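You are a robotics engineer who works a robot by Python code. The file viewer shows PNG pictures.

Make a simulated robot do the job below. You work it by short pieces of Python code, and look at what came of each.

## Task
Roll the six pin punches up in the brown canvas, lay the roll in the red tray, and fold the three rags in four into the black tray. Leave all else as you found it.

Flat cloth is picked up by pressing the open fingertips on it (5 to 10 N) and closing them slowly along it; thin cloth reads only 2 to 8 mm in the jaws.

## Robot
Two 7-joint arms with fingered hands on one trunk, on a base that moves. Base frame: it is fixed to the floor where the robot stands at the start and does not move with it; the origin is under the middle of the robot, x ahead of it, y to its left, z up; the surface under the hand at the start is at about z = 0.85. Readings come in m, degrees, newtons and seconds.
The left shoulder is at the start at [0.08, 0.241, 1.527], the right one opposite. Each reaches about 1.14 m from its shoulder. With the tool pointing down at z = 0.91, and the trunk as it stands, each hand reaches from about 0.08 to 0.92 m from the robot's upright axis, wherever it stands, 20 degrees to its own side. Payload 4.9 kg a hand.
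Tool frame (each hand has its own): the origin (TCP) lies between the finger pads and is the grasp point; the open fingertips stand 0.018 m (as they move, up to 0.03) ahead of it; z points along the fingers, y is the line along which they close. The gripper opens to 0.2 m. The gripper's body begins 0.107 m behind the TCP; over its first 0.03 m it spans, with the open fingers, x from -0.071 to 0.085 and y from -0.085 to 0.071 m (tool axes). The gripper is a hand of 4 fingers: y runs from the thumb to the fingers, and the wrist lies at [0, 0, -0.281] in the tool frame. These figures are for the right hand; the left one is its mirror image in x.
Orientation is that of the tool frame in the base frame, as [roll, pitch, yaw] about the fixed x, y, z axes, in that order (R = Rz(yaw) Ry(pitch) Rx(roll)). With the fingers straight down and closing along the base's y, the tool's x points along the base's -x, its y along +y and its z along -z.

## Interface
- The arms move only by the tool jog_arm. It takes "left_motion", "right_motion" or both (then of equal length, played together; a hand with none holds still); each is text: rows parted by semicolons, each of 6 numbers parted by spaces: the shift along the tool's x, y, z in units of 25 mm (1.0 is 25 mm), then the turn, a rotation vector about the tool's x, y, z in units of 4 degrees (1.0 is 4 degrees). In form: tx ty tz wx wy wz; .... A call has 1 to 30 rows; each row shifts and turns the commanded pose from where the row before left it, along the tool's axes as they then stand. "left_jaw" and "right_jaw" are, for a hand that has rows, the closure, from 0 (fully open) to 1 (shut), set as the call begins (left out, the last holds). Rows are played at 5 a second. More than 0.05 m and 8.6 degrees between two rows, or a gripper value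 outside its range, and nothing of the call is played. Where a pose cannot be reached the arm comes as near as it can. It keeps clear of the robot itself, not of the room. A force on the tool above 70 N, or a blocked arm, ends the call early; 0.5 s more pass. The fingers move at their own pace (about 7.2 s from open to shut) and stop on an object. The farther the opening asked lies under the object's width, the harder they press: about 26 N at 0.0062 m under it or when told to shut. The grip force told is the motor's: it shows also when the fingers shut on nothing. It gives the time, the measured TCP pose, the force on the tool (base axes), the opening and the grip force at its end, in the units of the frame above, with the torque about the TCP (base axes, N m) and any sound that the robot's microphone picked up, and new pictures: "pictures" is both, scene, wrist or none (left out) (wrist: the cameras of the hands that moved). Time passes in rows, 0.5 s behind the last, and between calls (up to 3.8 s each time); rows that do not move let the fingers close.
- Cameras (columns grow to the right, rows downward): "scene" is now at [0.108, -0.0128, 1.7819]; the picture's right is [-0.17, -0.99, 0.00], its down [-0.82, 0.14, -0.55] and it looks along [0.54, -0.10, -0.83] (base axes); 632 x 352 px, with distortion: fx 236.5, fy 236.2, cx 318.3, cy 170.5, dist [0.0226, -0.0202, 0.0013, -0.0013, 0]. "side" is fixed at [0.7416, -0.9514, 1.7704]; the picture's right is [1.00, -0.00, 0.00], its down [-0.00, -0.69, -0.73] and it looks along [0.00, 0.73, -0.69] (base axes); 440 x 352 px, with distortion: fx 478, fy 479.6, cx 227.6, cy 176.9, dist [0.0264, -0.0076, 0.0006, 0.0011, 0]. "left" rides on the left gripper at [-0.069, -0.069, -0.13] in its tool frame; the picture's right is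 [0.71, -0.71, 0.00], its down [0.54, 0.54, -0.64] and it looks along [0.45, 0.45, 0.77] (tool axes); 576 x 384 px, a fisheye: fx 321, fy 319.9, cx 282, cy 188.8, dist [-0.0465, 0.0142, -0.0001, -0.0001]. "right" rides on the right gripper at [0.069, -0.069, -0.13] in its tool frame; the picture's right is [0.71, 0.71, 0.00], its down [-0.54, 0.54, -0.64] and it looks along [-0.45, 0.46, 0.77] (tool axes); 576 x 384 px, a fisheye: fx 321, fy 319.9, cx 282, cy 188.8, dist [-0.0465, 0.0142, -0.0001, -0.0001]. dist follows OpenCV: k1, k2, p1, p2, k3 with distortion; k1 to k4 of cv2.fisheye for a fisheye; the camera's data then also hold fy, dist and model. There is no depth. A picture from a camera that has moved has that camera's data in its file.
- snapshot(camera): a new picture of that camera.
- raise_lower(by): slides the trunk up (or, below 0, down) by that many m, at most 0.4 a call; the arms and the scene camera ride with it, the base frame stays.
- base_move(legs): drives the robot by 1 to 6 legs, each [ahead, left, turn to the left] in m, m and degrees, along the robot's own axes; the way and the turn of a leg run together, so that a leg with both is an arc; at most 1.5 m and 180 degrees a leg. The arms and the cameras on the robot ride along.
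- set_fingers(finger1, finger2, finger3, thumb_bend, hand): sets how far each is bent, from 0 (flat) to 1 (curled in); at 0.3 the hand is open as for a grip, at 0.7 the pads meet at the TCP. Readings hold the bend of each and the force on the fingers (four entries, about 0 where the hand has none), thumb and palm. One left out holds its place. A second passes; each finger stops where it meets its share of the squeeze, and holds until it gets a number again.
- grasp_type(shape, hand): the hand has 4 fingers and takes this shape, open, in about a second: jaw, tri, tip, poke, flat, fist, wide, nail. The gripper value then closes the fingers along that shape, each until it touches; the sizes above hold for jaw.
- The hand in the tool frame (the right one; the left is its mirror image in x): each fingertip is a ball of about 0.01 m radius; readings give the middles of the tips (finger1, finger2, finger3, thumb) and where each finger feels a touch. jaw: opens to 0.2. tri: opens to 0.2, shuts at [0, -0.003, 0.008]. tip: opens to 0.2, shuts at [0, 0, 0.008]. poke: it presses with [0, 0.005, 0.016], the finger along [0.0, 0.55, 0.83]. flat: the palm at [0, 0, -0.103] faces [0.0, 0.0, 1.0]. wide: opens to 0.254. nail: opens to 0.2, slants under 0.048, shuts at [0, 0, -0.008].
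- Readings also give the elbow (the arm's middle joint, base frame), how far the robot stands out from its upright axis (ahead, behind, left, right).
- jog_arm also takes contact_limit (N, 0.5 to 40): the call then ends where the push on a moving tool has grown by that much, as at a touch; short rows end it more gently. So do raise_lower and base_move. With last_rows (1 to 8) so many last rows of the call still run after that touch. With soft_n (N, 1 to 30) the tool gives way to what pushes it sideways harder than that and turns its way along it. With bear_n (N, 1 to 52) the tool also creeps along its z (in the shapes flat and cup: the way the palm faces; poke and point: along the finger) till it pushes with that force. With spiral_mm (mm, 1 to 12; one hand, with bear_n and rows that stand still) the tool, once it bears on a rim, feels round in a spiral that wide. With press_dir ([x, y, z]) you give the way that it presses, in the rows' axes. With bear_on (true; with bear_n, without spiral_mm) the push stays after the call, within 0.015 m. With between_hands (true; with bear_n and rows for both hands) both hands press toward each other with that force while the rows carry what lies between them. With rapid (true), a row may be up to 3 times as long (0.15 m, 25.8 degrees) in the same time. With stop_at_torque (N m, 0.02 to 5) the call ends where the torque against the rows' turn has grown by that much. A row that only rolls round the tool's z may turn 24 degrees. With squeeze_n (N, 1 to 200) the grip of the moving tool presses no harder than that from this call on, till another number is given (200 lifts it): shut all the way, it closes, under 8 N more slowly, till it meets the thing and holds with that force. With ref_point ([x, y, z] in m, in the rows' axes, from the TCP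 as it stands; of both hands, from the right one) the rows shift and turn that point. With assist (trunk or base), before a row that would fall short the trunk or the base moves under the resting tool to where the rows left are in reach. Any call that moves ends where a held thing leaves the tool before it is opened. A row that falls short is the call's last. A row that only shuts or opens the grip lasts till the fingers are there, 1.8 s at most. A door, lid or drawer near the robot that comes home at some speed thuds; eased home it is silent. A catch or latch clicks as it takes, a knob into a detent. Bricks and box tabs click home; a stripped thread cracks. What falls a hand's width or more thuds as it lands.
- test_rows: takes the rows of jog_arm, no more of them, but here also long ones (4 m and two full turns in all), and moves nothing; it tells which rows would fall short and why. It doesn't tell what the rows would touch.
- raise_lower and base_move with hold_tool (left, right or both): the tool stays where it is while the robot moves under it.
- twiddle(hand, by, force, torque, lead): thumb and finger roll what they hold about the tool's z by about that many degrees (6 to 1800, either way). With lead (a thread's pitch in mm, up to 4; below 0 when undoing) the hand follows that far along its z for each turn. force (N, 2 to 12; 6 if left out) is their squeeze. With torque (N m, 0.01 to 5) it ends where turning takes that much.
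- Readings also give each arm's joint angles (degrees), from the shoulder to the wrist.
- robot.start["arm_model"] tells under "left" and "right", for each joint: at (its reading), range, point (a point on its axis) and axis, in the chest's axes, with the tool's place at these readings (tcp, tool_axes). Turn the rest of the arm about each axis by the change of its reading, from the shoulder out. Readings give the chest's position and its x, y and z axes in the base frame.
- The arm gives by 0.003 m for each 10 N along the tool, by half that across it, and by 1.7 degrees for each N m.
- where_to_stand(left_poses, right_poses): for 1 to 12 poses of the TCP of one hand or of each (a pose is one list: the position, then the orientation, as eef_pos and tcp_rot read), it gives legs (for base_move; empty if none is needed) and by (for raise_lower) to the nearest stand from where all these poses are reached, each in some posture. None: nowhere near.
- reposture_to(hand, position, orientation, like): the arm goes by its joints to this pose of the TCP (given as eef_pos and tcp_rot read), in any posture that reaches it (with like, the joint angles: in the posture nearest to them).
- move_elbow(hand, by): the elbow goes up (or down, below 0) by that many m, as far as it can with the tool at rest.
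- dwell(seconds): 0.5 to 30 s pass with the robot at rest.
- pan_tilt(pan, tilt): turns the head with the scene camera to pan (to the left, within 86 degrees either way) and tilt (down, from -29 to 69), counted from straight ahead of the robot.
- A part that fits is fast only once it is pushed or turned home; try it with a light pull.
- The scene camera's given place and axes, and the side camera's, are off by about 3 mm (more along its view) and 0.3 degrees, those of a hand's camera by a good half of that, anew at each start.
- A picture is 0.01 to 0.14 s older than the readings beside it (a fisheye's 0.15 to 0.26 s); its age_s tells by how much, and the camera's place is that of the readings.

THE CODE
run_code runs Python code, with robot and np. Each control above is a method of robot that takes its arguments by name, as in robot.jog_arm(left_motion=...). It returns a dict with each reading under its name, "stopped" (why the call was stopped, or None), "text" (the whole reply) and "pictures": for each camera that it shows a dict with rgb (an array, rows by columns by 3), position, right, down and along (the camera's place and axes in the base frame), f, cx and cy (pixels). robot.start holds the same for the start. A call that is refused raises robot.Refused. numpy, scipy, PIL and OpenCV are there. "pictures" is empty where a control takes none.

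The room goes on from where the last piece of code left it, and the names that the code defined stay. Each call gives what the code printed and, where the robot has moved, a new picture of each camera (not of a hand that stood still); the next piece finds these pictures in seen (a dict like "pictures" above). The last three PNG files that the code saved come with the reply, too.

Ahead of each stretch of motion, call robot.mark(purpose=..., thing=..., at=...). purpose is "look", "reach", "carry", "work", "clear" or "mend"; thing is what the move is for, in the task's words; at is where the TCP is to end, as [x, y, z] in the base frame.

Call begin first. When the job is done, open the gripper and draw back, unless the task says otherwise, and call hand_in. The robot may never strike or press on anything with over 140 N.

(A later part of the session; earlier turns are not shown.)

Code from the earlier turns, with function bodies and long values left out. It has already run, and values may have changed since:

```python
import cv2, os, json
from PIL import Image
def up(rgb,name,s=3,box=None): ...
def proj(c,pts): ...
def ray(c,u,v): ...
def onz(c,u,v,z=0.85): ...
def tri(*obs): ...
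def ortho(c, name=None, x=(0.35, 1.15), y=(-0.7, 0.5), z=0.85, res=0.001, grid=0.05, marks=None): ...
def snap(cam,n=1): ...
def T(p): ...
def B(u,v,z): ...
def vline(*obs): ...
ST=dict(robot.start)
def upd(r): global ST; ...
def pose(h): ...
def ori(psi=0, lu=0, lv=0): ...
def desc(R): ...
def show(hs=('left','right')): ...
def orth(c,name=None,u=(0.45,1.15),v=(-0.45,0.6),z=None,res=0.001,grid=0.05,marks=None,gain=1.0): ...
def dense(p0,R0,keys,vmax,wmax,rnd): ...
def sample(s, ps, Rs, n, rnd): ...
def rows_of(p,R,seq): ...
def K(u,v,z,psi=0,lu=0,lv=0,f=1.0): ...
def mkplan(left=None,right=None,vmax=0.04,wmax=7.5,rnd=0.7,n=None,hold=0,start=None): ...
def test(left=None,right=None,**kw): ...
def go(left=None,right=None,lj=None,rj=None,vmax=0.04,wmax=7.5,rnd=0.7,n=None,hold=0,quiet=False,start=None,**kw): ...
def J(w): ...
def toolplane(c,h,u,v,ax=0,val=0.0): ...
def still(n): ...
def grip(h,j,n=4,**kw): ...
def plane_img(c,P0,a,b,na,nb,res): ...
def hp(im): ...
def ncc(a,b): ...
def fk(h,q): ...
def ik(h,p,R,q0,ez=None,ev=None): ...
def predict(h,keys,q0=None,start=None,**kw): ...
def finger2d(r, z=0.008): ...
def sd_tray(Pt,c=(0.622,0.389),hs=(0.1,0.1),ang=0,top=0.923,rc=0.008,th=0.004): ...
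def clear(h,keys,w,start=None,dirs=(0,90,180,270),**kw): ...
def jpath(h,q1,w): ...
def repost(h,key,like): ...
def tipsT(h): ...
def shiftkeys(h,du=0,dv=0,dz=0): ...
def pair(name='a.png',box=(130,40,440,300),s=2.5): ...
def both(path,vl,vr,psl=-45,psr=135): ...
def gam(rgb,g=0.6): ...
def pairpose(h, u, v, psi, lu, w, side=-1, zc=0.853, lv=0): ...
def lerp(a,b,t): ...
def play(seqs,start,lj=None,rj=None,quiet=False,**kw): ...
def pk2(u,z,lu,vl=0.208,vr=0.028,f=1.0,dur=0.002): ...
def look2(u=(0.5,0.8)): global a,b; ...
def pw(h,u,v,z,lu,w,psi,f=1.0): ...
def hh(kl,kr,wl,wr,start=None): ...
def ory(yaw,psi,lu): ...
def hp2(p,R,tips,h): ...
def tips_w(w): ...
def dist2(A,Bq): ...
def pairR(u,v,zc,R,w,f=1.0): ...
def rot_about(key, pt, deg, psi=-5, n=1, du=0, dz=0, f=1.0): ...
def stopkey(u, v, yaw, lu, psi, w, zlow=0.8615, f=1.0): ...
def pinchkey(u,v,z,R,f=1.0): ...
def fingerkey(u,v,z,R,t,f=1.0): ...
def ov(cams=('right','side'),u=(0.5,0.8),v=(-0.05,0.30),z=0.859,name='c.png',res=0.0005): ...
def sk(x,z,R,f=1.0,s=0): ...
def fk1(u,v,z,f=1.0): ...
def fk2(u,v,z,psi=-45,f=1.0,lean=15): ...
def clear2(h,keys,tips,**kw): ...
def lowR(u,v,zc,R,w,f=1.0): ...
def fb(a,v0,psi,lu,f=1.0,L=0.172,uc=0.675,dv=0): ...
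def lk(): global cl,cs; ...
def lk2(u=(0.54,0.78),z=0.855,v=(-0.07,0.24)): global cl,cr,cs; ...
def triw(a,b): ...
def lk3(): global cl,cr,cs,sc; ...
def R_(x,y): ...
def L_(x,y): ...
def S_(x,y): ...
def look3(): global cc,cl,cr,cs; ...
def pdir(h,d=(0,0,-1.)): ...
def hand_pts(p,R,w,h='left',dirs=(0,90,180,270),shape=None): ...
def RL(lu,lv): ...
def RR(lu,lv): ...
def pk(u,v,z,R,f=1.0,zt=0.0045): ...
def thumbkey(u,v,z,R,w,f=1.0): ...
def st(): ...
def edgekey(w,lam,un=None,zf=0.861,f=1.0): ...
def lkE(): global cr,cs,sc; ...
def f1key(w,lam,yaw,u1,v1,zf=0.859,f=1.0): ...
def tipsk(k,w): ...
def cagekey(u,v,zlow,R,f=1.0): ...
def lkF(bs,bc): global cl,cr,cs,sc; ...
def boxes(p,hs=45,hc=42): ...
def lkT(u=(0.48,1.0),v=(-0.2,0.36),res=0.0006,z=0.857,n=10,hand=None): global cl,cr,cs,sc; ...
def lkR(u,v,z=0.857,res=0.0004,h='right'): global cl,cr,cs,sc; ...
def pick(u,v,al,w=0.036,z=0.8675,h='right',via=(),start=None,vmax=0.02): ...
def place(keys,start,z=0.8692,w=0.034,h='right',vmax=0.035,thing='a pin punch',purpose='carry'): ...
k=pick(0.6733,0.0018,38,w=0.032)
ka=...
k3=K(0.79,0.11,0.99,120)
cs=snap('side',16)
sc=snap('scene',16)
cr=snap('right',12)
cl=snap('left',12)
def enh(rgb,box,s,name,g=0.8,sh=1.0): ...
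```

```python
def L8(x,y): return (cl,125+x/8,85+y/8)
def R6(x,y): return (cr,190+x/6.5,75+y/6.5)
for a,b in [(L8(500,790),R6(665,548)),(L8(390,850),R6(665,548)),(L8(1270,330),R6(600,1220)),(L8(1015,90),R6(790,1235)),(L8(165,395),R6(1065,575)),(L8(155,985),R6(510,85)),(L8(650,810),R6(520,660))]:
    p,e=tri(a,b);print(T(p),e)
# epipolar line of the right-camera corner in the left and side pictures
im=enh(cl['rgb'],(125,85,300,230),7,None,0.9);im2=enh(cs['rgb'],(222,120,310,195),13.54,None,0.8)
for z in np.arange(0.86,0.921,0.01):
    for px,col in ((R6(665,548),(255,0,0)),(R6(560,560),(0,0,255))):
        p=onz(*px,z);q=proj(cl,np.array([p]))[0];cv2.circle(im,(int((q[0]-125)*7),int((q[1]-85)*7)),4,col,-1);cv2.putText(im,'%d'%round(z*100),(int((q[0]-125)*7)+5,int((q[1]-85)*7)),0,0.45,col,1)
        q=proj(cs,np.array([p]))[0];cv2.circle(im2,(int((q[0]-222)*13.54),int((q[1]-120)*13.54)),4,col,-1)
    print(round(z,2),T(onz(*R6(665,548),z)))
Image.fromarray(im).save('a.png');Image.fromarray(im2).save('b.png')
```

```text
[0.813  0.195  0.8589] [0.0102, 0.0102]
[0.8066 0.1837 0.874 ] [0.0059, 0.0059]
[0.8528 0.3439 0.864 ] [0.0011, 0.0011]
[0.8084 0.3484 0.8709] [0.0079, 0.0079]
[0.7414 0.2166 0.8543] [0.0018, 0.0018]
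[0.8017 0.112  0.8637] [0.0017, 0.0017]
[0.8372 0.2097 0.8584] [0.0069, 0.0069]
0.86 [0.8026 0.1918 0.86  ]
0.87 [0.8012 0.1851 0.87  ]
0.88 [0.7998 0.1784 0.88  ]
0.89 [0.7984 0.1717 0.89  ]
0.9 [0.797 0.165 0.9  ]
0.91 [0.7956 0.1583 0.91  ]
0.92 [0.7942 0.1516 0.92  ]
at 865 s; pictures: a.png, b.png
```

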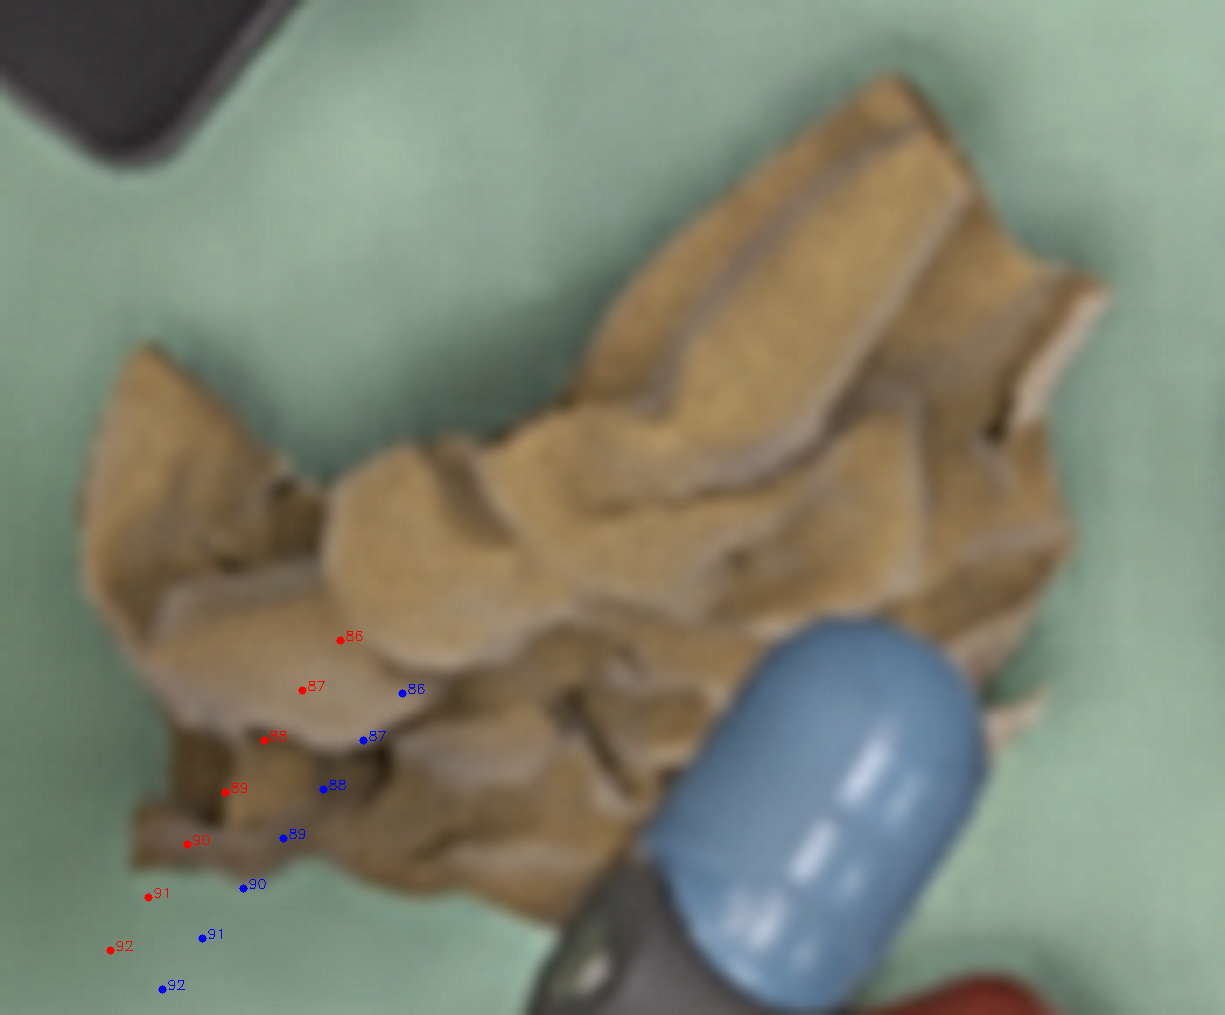

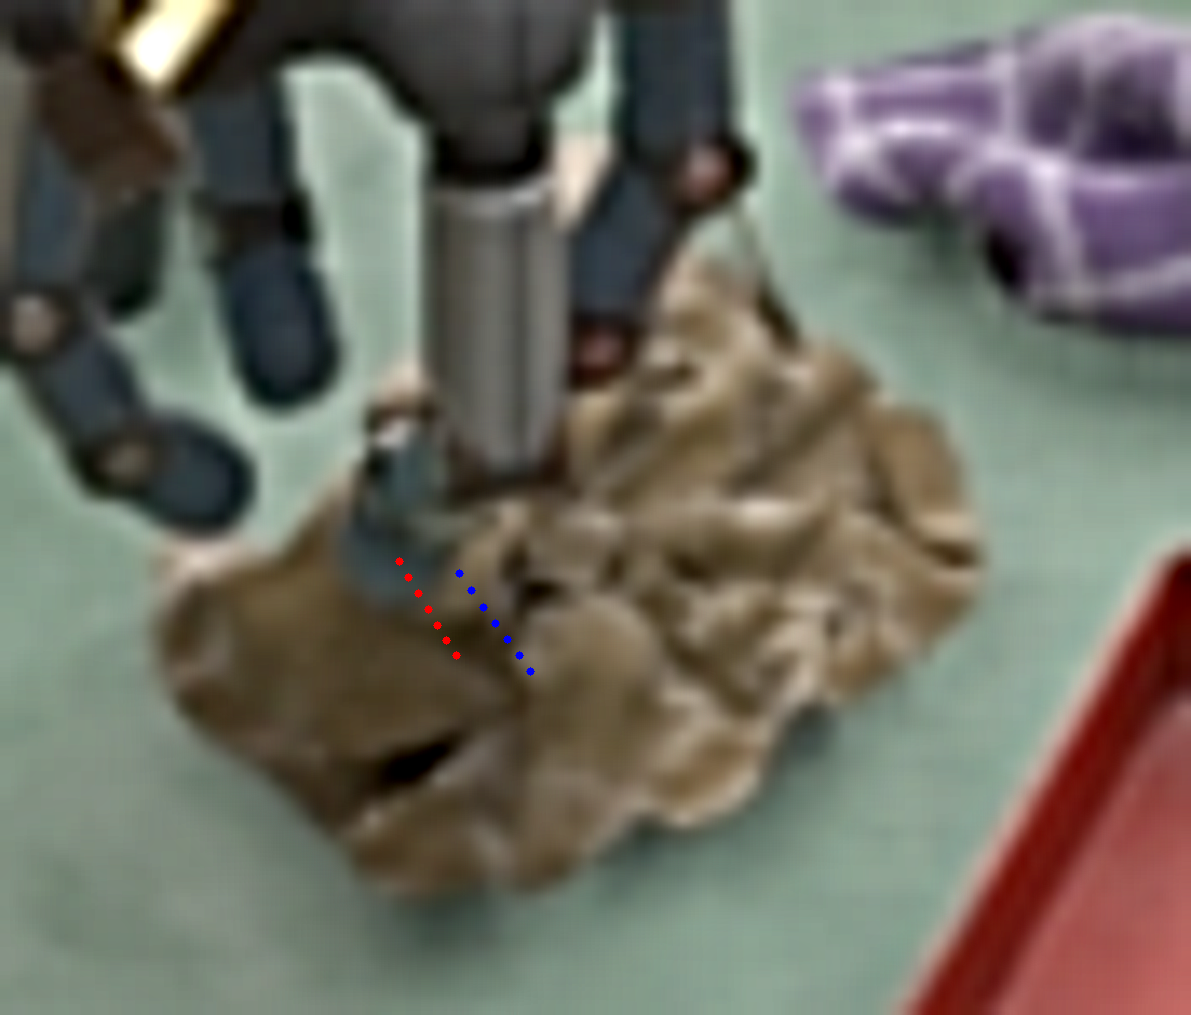

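```python
p,e=tri((cl,331,86),(cs,279.5,127));print('purple tip',T(p),e)
for q in [(1160,490),(1200,410),(1170,295),(1110,215),(1220,610),(1130,500)]: print(q,T(onz(*L8(*q),0.856)),T(onz(*L8(*q),0.866)))
Rl=ori(-15,0,0)
kl=[pinchkey(0.842,0.335,0.93,Rl),pinchkey(0.845,0.330,0.885,Rl),pinchkey(0.845,0.330,0.8595,Rl,0.4)]
clear('left',kl,0.03);predict('left',kl);hh(kl,None,0.03,0.035);test(left=kl)
print(tips_w(*kl[-1][:2],0.03) if False else [T(kl[-1][0]+Rl.apply([0,s*0.025,0.008])) for s in (1,-1)])
```

```text
purple tip [0.8528 0.4102 0.8495] [0.0039, 0.0039]
(1160, 490) [0.8625 0.3105 0.856 ] [0.8584 0.3153 0.866 ]
(1200, 410) [0.8571 0.3245 0.856 ] [0.8531 0.3288 0.866 ]
(1170, 295) [0.8408 0.335  0.856 ] [0.8373 0.3391 0.866 ]
(1110, 215) [0.8261 0.3384 0.856 ] [0.8231 0.3423 0.866 ]
(1220, 610) [0.884  0.3013 0.856 ] [0.8791 0.3064 0.866 ]
(1130, 500) [0.8606 0.3061 0.856 ] [0.8565 0.3111 0.866 ]
left clearance mm black,red,table,lfence,bfence [ 46.1  96.6  -2.   78.9 171.1] at rows [13 14 14 10  2]
left pred elbow v range 0.3286 0.4426 end [0.4502 0.3286 1.2758] q [ 26.  55. -78.  48.  56. -75. -10.] maxerr 0.0
hand-hand mm [142. 142. 142. 141. 123. 101.  81.  66.  52.  44.  50.  65.  79.  81.
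  82.]
15 rows: every row is in reach
left fingertips at the last pose, as now bent (base frame): [[0.828, 0.041, 0.88], [0.916, 0.161, 0.859], [0.953, 0.305, 0.88], [0.866, 0.185, 0.859]]
[array([0.8691, 0.3235, 0.8595]), array([0.8209, 0.3365, 0.8595])]
at 865 s; pictures: scene, side
```

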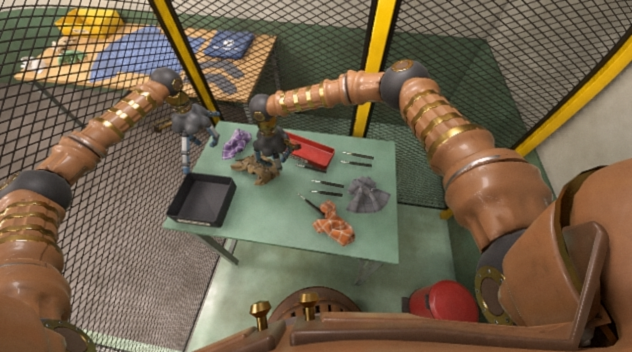

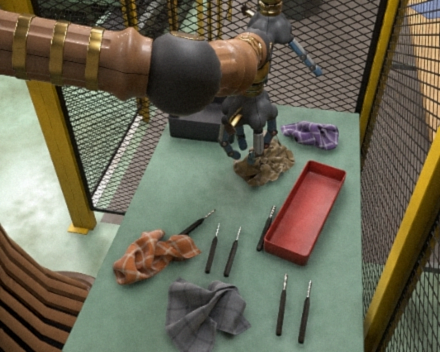

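```python
kl=[pinchkey(0.845,0.338,0.94,Rl),pinchkey(0.851,0.329,0.892,Rl)]
kr=[K(0.72,-0.04,1.02,130,0,-12)]
robot.mark(purpose='reach',thing='the brown canvas',at=[float(x) for x in B(0.851,0.329,0.868)])
r=go(left=kl,right=kr,lj=J(0.028),vmax=0.035,wmax=7,hold=1)
cl=snap('left',5);cs=snap('side',8)
up(gam(cl['rgb'],0.75),'a.png',2.4)
Image.fromarray(np.hstack([orth(c,None,u=(0.76,0.94),v=(0.22,0.42),z=0.858,res=0.0003,gain=1.3,grid=0.02,marks=tipsT('left')) for c in (cl,cs)])).save('c.png')
```

```text
t 869.1 stopped None
left uvz [0.8515 0.3277 0.9006] psi,lu,lv [-15.2   0.   -0. ] F [-0.3, -1.1, -0.9] w 0.0297 grip 0.1 ff [0.0, 0.0, 0.1, 0.1, 0.1, 0.0] 
    elbow [0.4432 0.3407 1.284 ] q [28.3, 55.7, -77.0, 53.9, 54.8, -79.3, -8.3]
right uvz [ 0.7206 -0.0418  1.0196] psi,lu,lv [130.    0.  -12.1] F [3.1, 3.2, -0.5] w 0.0347 grip 0.0 ff [0.0, 0.1, 0.0, 0.0, 0.1, 0.0] 
    elbow [ 0.7303 -0.4842  1.46  ] q [38.8, 83.7, -117.1, 114.3, 69.7, -56.5, -30.5]
    err left [ 0.0005 -0.0013  0.0006] 0.2 rows 15
    err right [ 0.0006 -0.0018 -0.0004] 0.06 rows 15
    ["left joints allow a turn about the tool's z of: [160.0, -190.0]", "right joints allow a turn about the tool's z of: [250.0, -160.0]", 'stops so far: 1']
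at 869 s; pictures: scene, right, left, side, a.png, c.png
```

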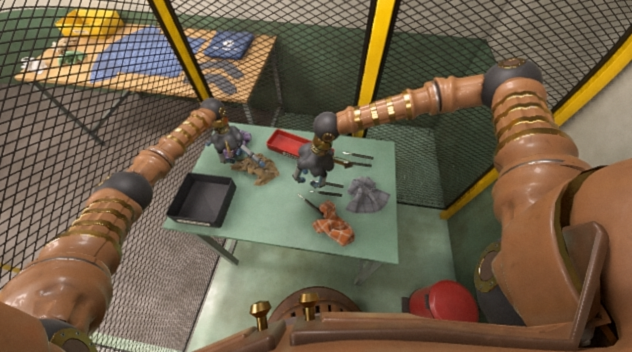

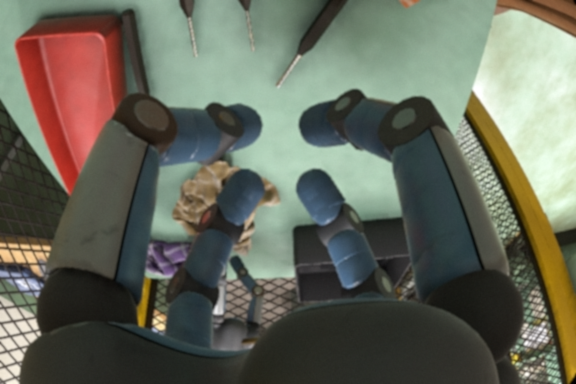

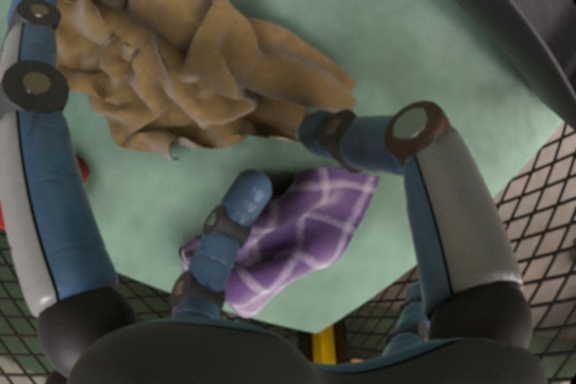

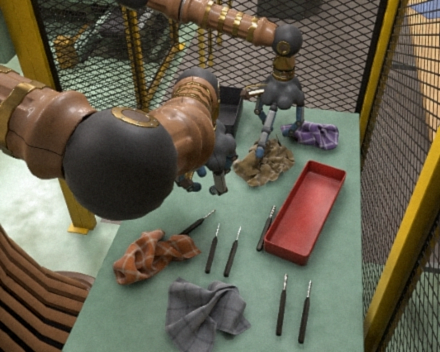

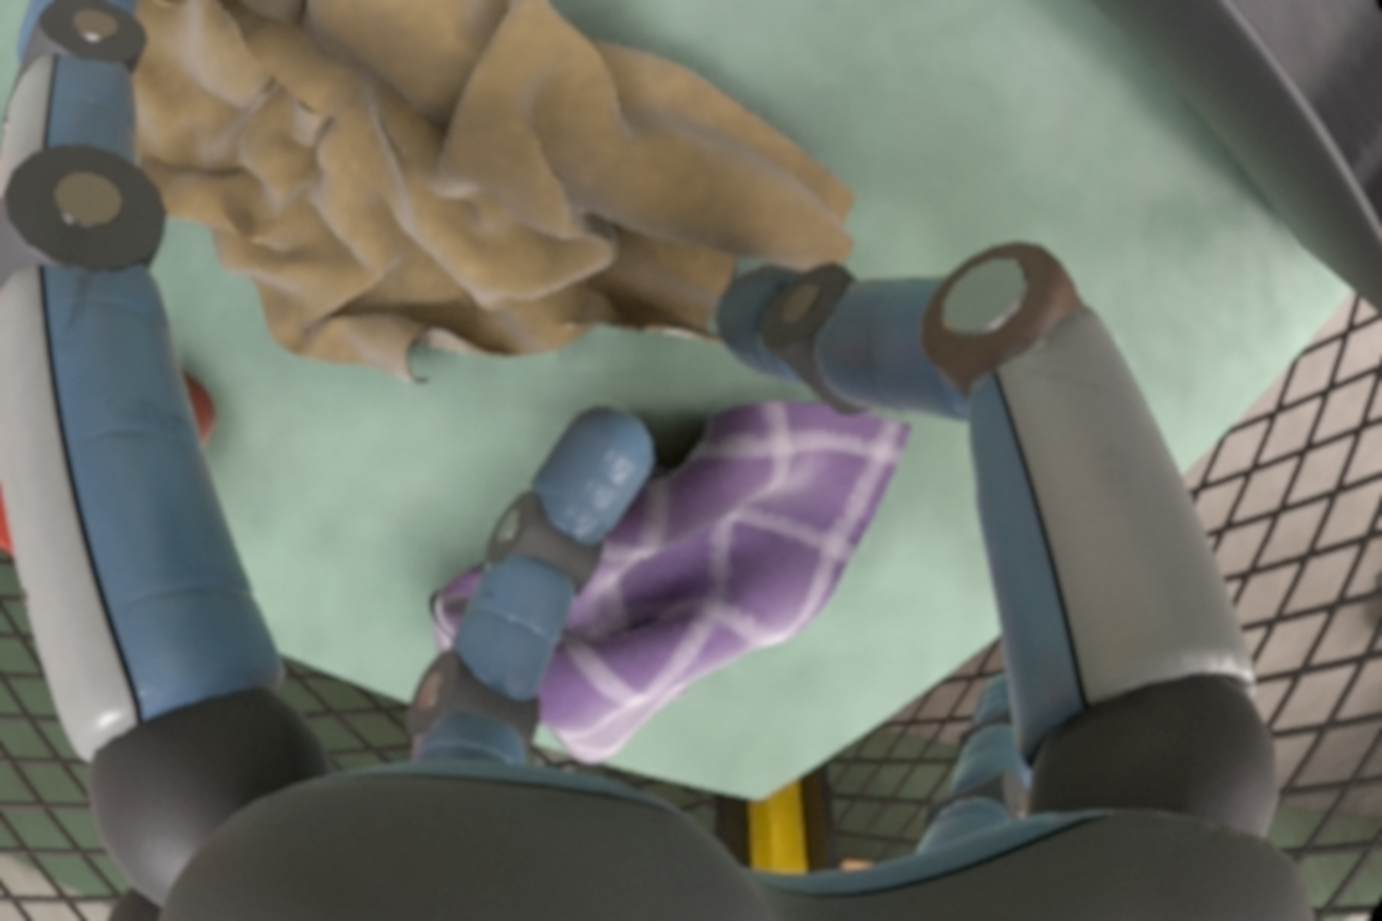

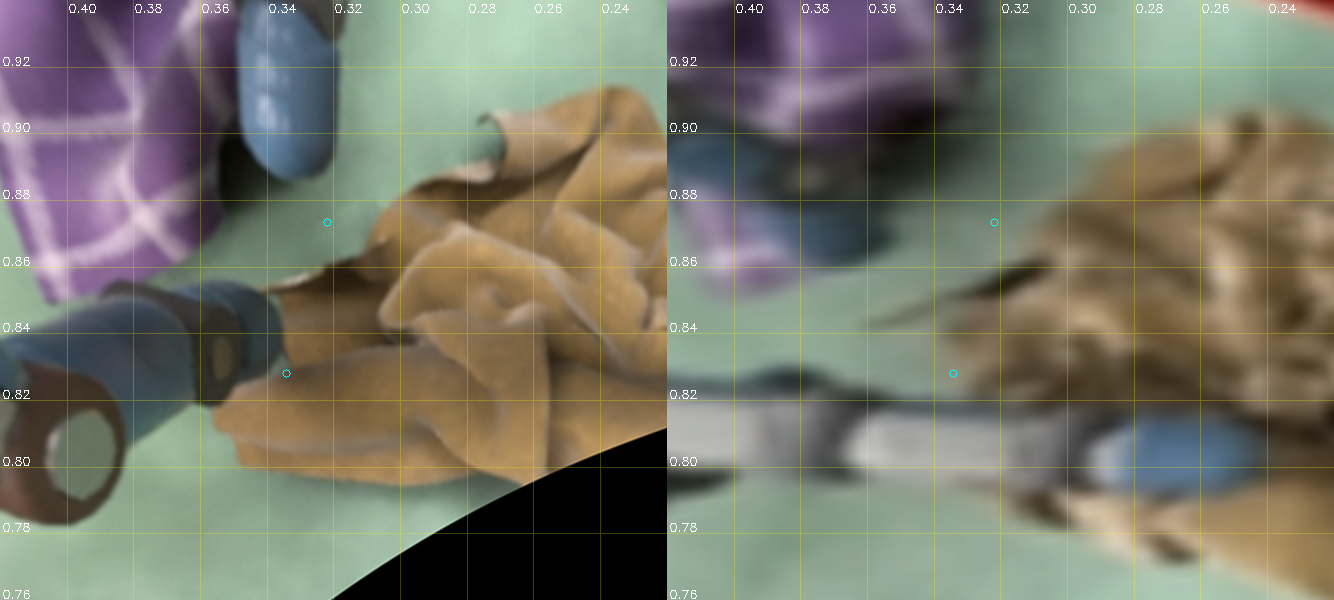

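```python
kp=pinchkey(0.857,0.326,0.8598,Rl,0.5)
r=go(left=[kp],vmax=0.015,hold=1)
r=grip('left',1.0,6,bear_n=6,press_dir=pdir('left'))
kl=[pinchkey(0.852,0.322,0.93,Rl)]
robot.mark(purpose='mend',thing='the brown canvas',at=[float(x) for x in B(0.72,0.17,1.2)])
r=go(left=kl,vmax=0.02,hold=1)
cl=snap('left',3);up(gam(cl['rgb'],0.75),'a.png',2)
```

```text
t 871.2 stopped None
left uvz [0.8572 0.327  0.8692] psi,lu,lv [-15.2   0.2  -0.1] F [-1.5, -1.2, 5.1] w 0.0287 grip 0.0 ff [0.0, 0.0, 0.0, 0.0, 0.0, 0.1] 
    elbow [0.4575 0.3179 1.281 ] q [24.2, 55.1, -75.7, 46.0, 55.1, -75.3, -11.4]
    err left [0.0002 0.001  0.0014] 0.28 rows 8
    ["left joints allow a turn about the tool's z of: [160.0, -190.0]", 'stops so far: 1']
t 874.1 stopped None
left uvz [0.8581 0.3264 0.8724] psi,lu,lv [-15.3   0.   -0. ] F [0.9, -1.1, 6.6] w 0.0 grip 25.6 ff [0.0, 0.2, 0.0, 0.0, 0.0, 0.0] 
    elbow [0.4562 0.3197 1.281 ] q [24.5, 55.1, -75.6, 46.8, 54.9, -75.6, -11.1]
   tips [[-0.1173, -0.0002, 0.0069], [0.0012, 0.0069, 0.0115], [0.1163, -0.0002, 0.0059], [-0.0001, -0.0101, 0.0107]]
t 875.8 stopped None
left uvz [0.8512 0.3224 0.9353] psi,lu,lv [-14.7   0.   -0. ] F [-1.3, -1.9, -0.7] w 0.0 grip 26.3 ff [0.0, 0.1, 0.0, 0.0, 0.0, 0.1] 
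    elbow [0.4365 0.3497 1.287 ] q [29.9, 56.0, -75.2, 59.5, 53.5, -83.9, -5.8]
    err left [-0.0008  0.0004 -0.0027] 0.3 rows 6
    ["left joints allow a turn about the tool's z of: [170.0, -190.0]", 'stops so far: 1']
at 877 s; pictures: scene, left, side, a.png
```

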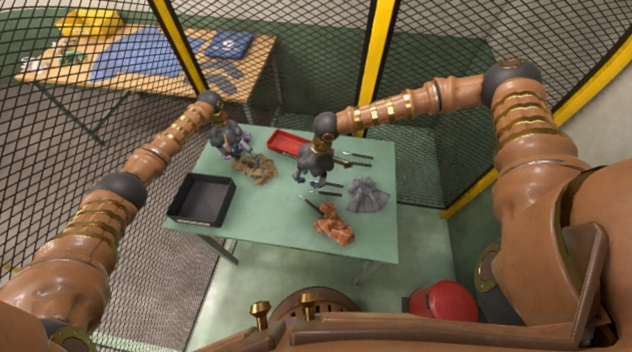

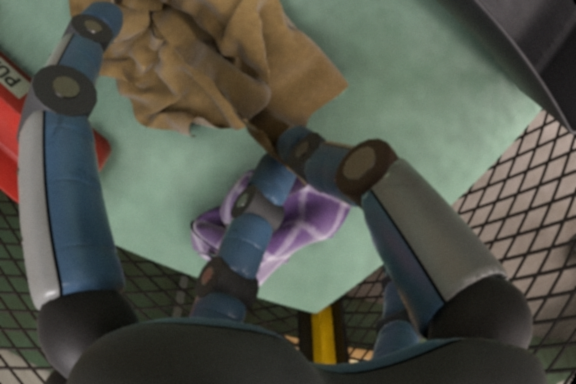

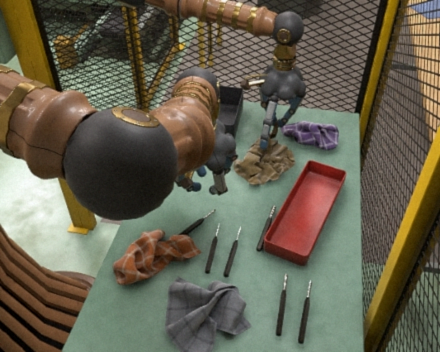

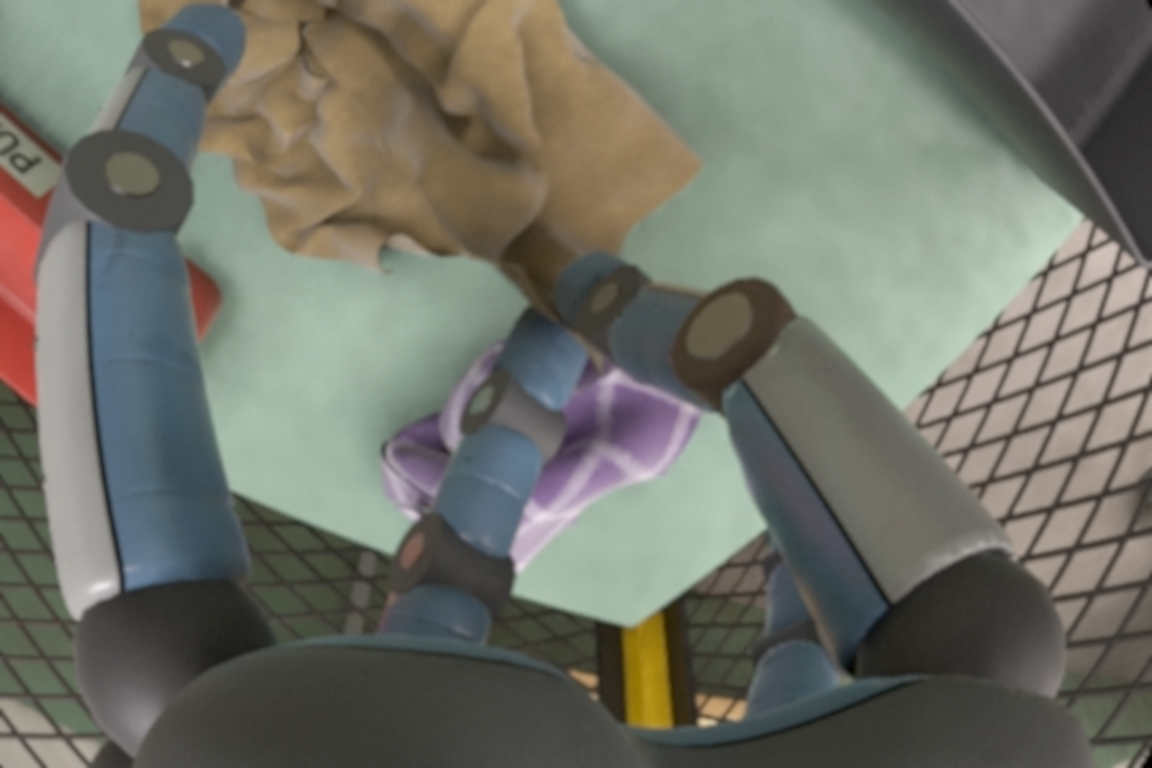

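```python
for psi,lu,lv in [(-40,-35,5),(-60,-35,10),(-90,-35,10),(-90,-45,0)]:
    kl=[pinchkey(0.82,0.27,1.05,ori((psi-15)/2,lu/2,lv/2)),pinchkey(0.76,0.17,1.235,ori(psi,lu,lv))]
    print(psi,lu,lv);predict('left',kl);hh(kl,None,0.0,0.035)
test(left=kl)
```

```text
-40 -35 5
left pred elbow v range 0.3569 0.4339 end [0.3169 0.4339 1.2775] q [ 52.  55. -77. 128.  46. -91.   1.] maxerr 0.0
hand-hand mm [186. 166. 147. 133. 121. 106.  95.  85.  73.  70.  70.]
-60 -35 10
left pred elbow v range 0.3556 0.4498 end [0.3012 0.4498 1.29  ] q [ 56.  57. -78. 127.  51. -85. -19.] maxerr 0.0
hand-hand mm [188. 172. 158. 150. 142. 127. 115. 109. 109. 106. 105. 105.]
-90 -35 10
left pred elbow v range 0.3537 0.4742 end [0.3    0.4742 1.33  ] q [ 57.  63. -83. 127.  54. -79. -45.] maxerr 0.0
hand-hand mm [190. 179. 170. 167. 165. 162. 157. 152. 151. 154. 161. 167. 168.]
-90 -45 0
left pred elbow v range 0.3535 0.4815 end [0.299  0.4815 1.3436] q [ 57.  66. -92. 134.  34. -79. -35.] maxerr 0.0
hand-hand mm [191. 181. 173. 169. 167. 164. 163. 157. 152. 150. 151. 153. 151. 150.]
14 rows: every row is in reach
left fingertips at the last pose, as now bent (base frame): [[0.695, 0.047, 1.154], [0.78, 0.025, 1.234], [0.856, 0.018, 1.318], [0.781, 0.041, 1.232]]
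at 877 s; pictures: scene, side
```

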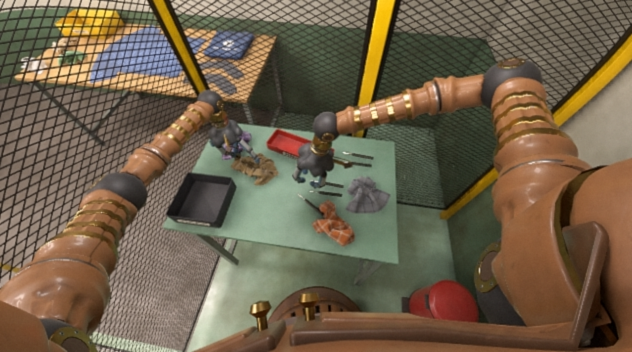

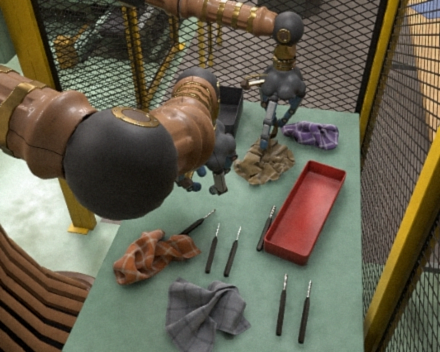

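```python
kl=[pinchkey(0.825,0.27,1.05,ori(-32,-16,4)),pinchkey(0.77,0.17,1.232,ori(-50,-32,8))]
r=go(left=kl,vmax=0.03,wmax=6,hold=3)
def lkH(bs=(170,0,330,230),bc=(190,60,360,230),s=5):
    global cs,sc,cr,cl
    cs=snap('side',8);sc=snap('scene',8);cl=snap('left',3);cr=snap('right',3)
    up(np.hstack([gam(cl['rgb'],0.75),gam(cr['rgb'],0.75)]),'a.png',1.6)
    _=enh(cs['rgb'],bs,s,'b.png',0.75,0.6);_=enh(sc['rgb'],bc,7,'c.png',0.75,0.6)
lkH()
```

```text
t 880.9 stopped None
left uvz [0.7649 0.1712 1.2388] psi,lu,lv [-50.  -32.1   8. ] F [-0.7, -1.7, 0.2] w 0.0 grip 26.1 ff [0.0, 0.0, 0.1, 0.1, 0.0, 0.0] 
    elbow [0.3219 0.4437 1.296 ] q [52.2, 57.5, -76.5, 125.2, 51.5, -88.9, -8.6]
    err left [-0.0009  0.0002  0.0001] 0.1 rows 17
    ["left joints allow a turn about the tool's z of: [210.0, -210.0]", 'stops so far: 1']
at 887 s; pictures: scene, left, side, a.png, b.png, c.png
```

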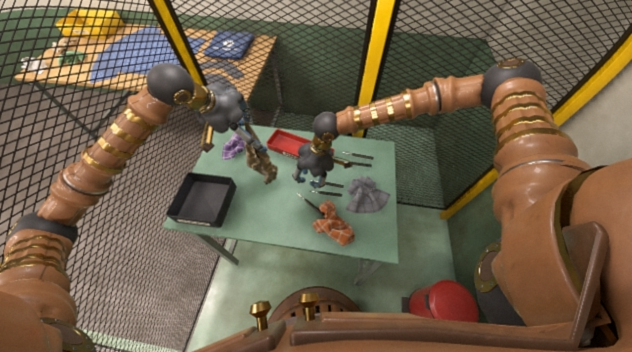

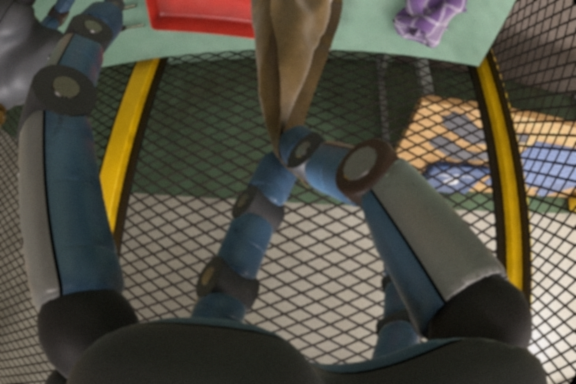

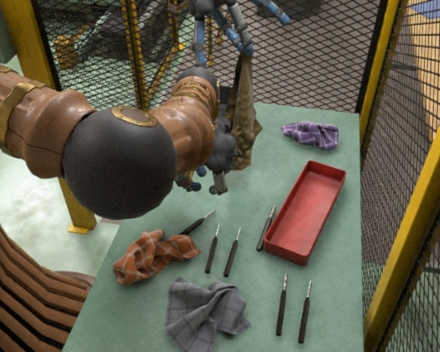

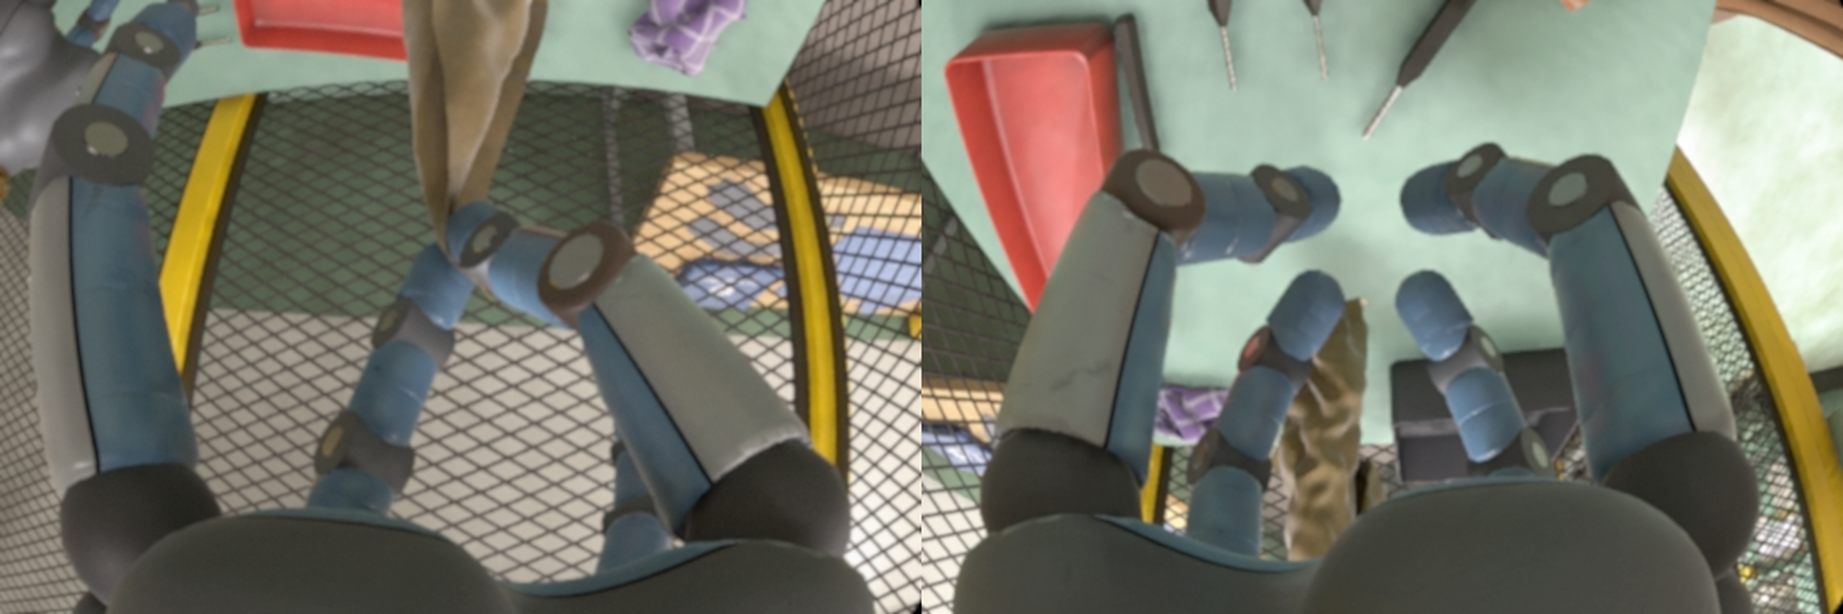

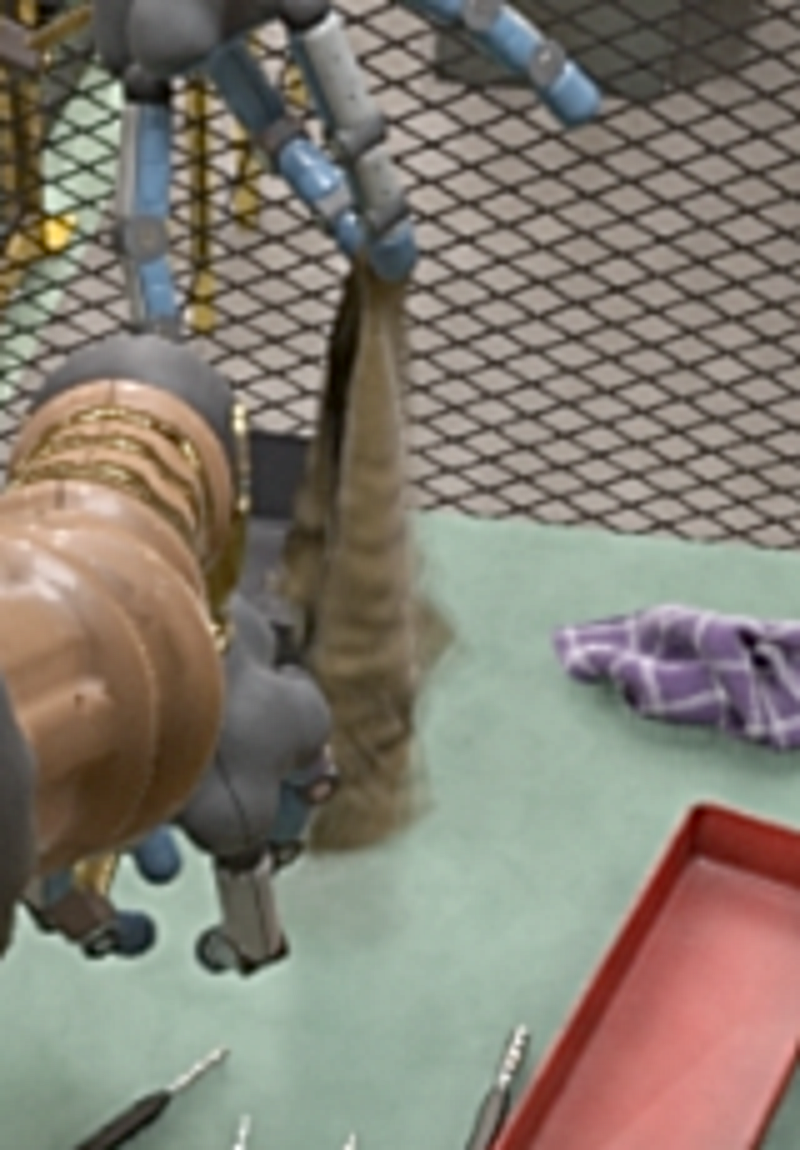

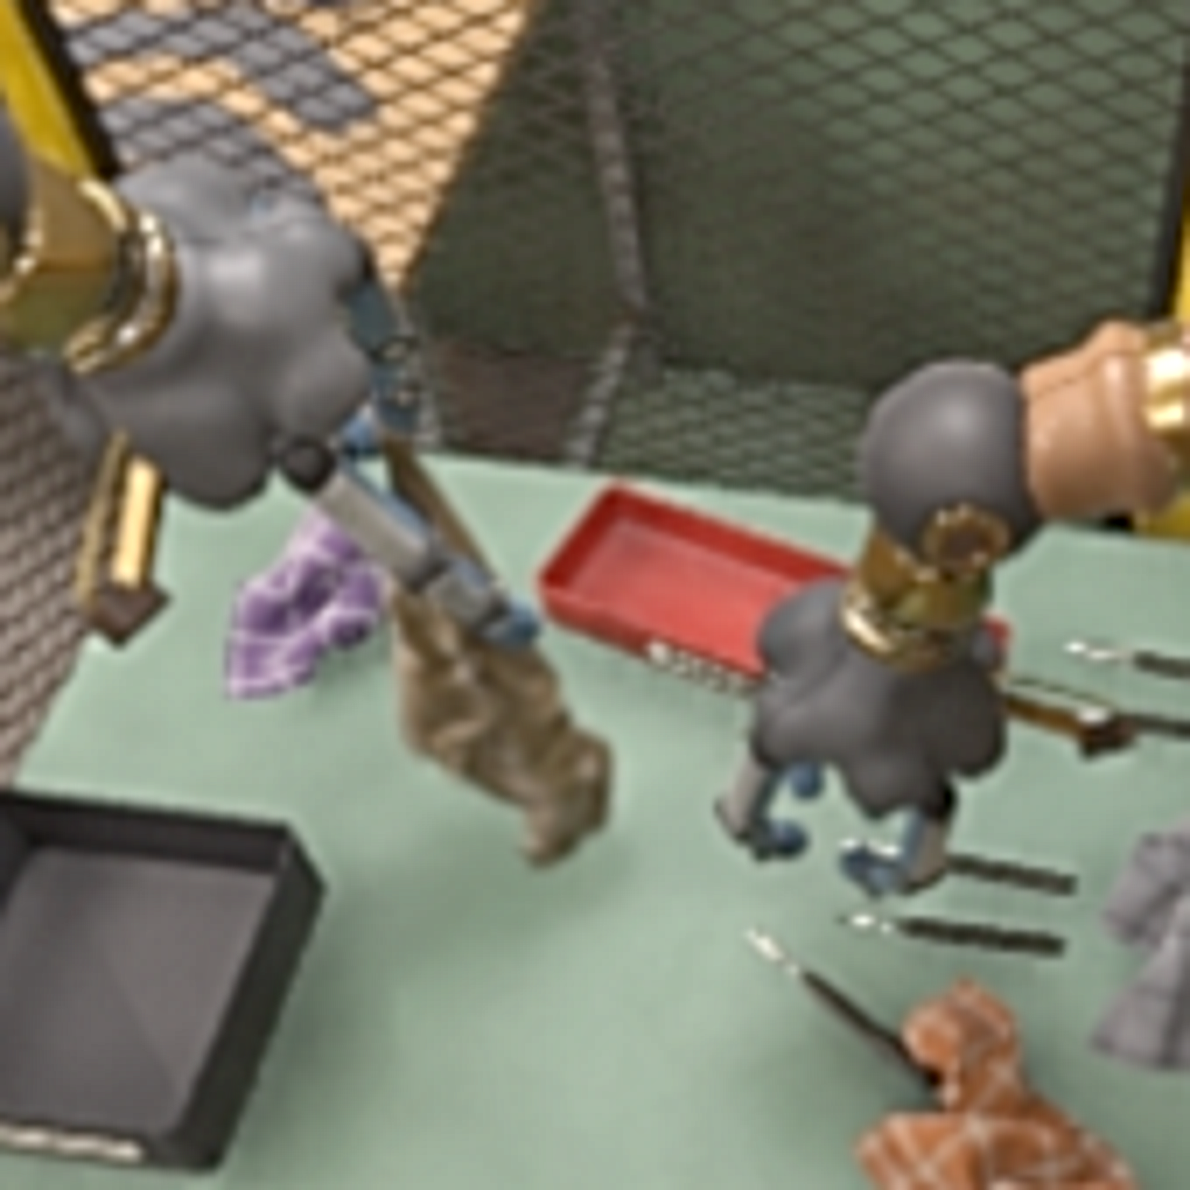

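```python
cs=snap('side',16);sc=snap('scene',16);cr=snap('right',8)
_=enh(cs['rgb'],(205,40,285,185),8,'a.png',0.6,0.8);_=enh(sc['rgb'],(228,112,298,195),14,'b.png',0.65,0.8);_=enh(cr['rgb'],(195,170,325,384),5.5,'c.png',0.6,0.8)
print(T(cs['position']),T(sc['position']),T(cr['position']))
```

```text
[ 0.8998 -0.8035  1.7704] [ 0.2595 -0.1344  1.7826] [ 0.7124 -0.1618  1.1259]
at 887 s; pictures: a.png, b.png, c.png
```

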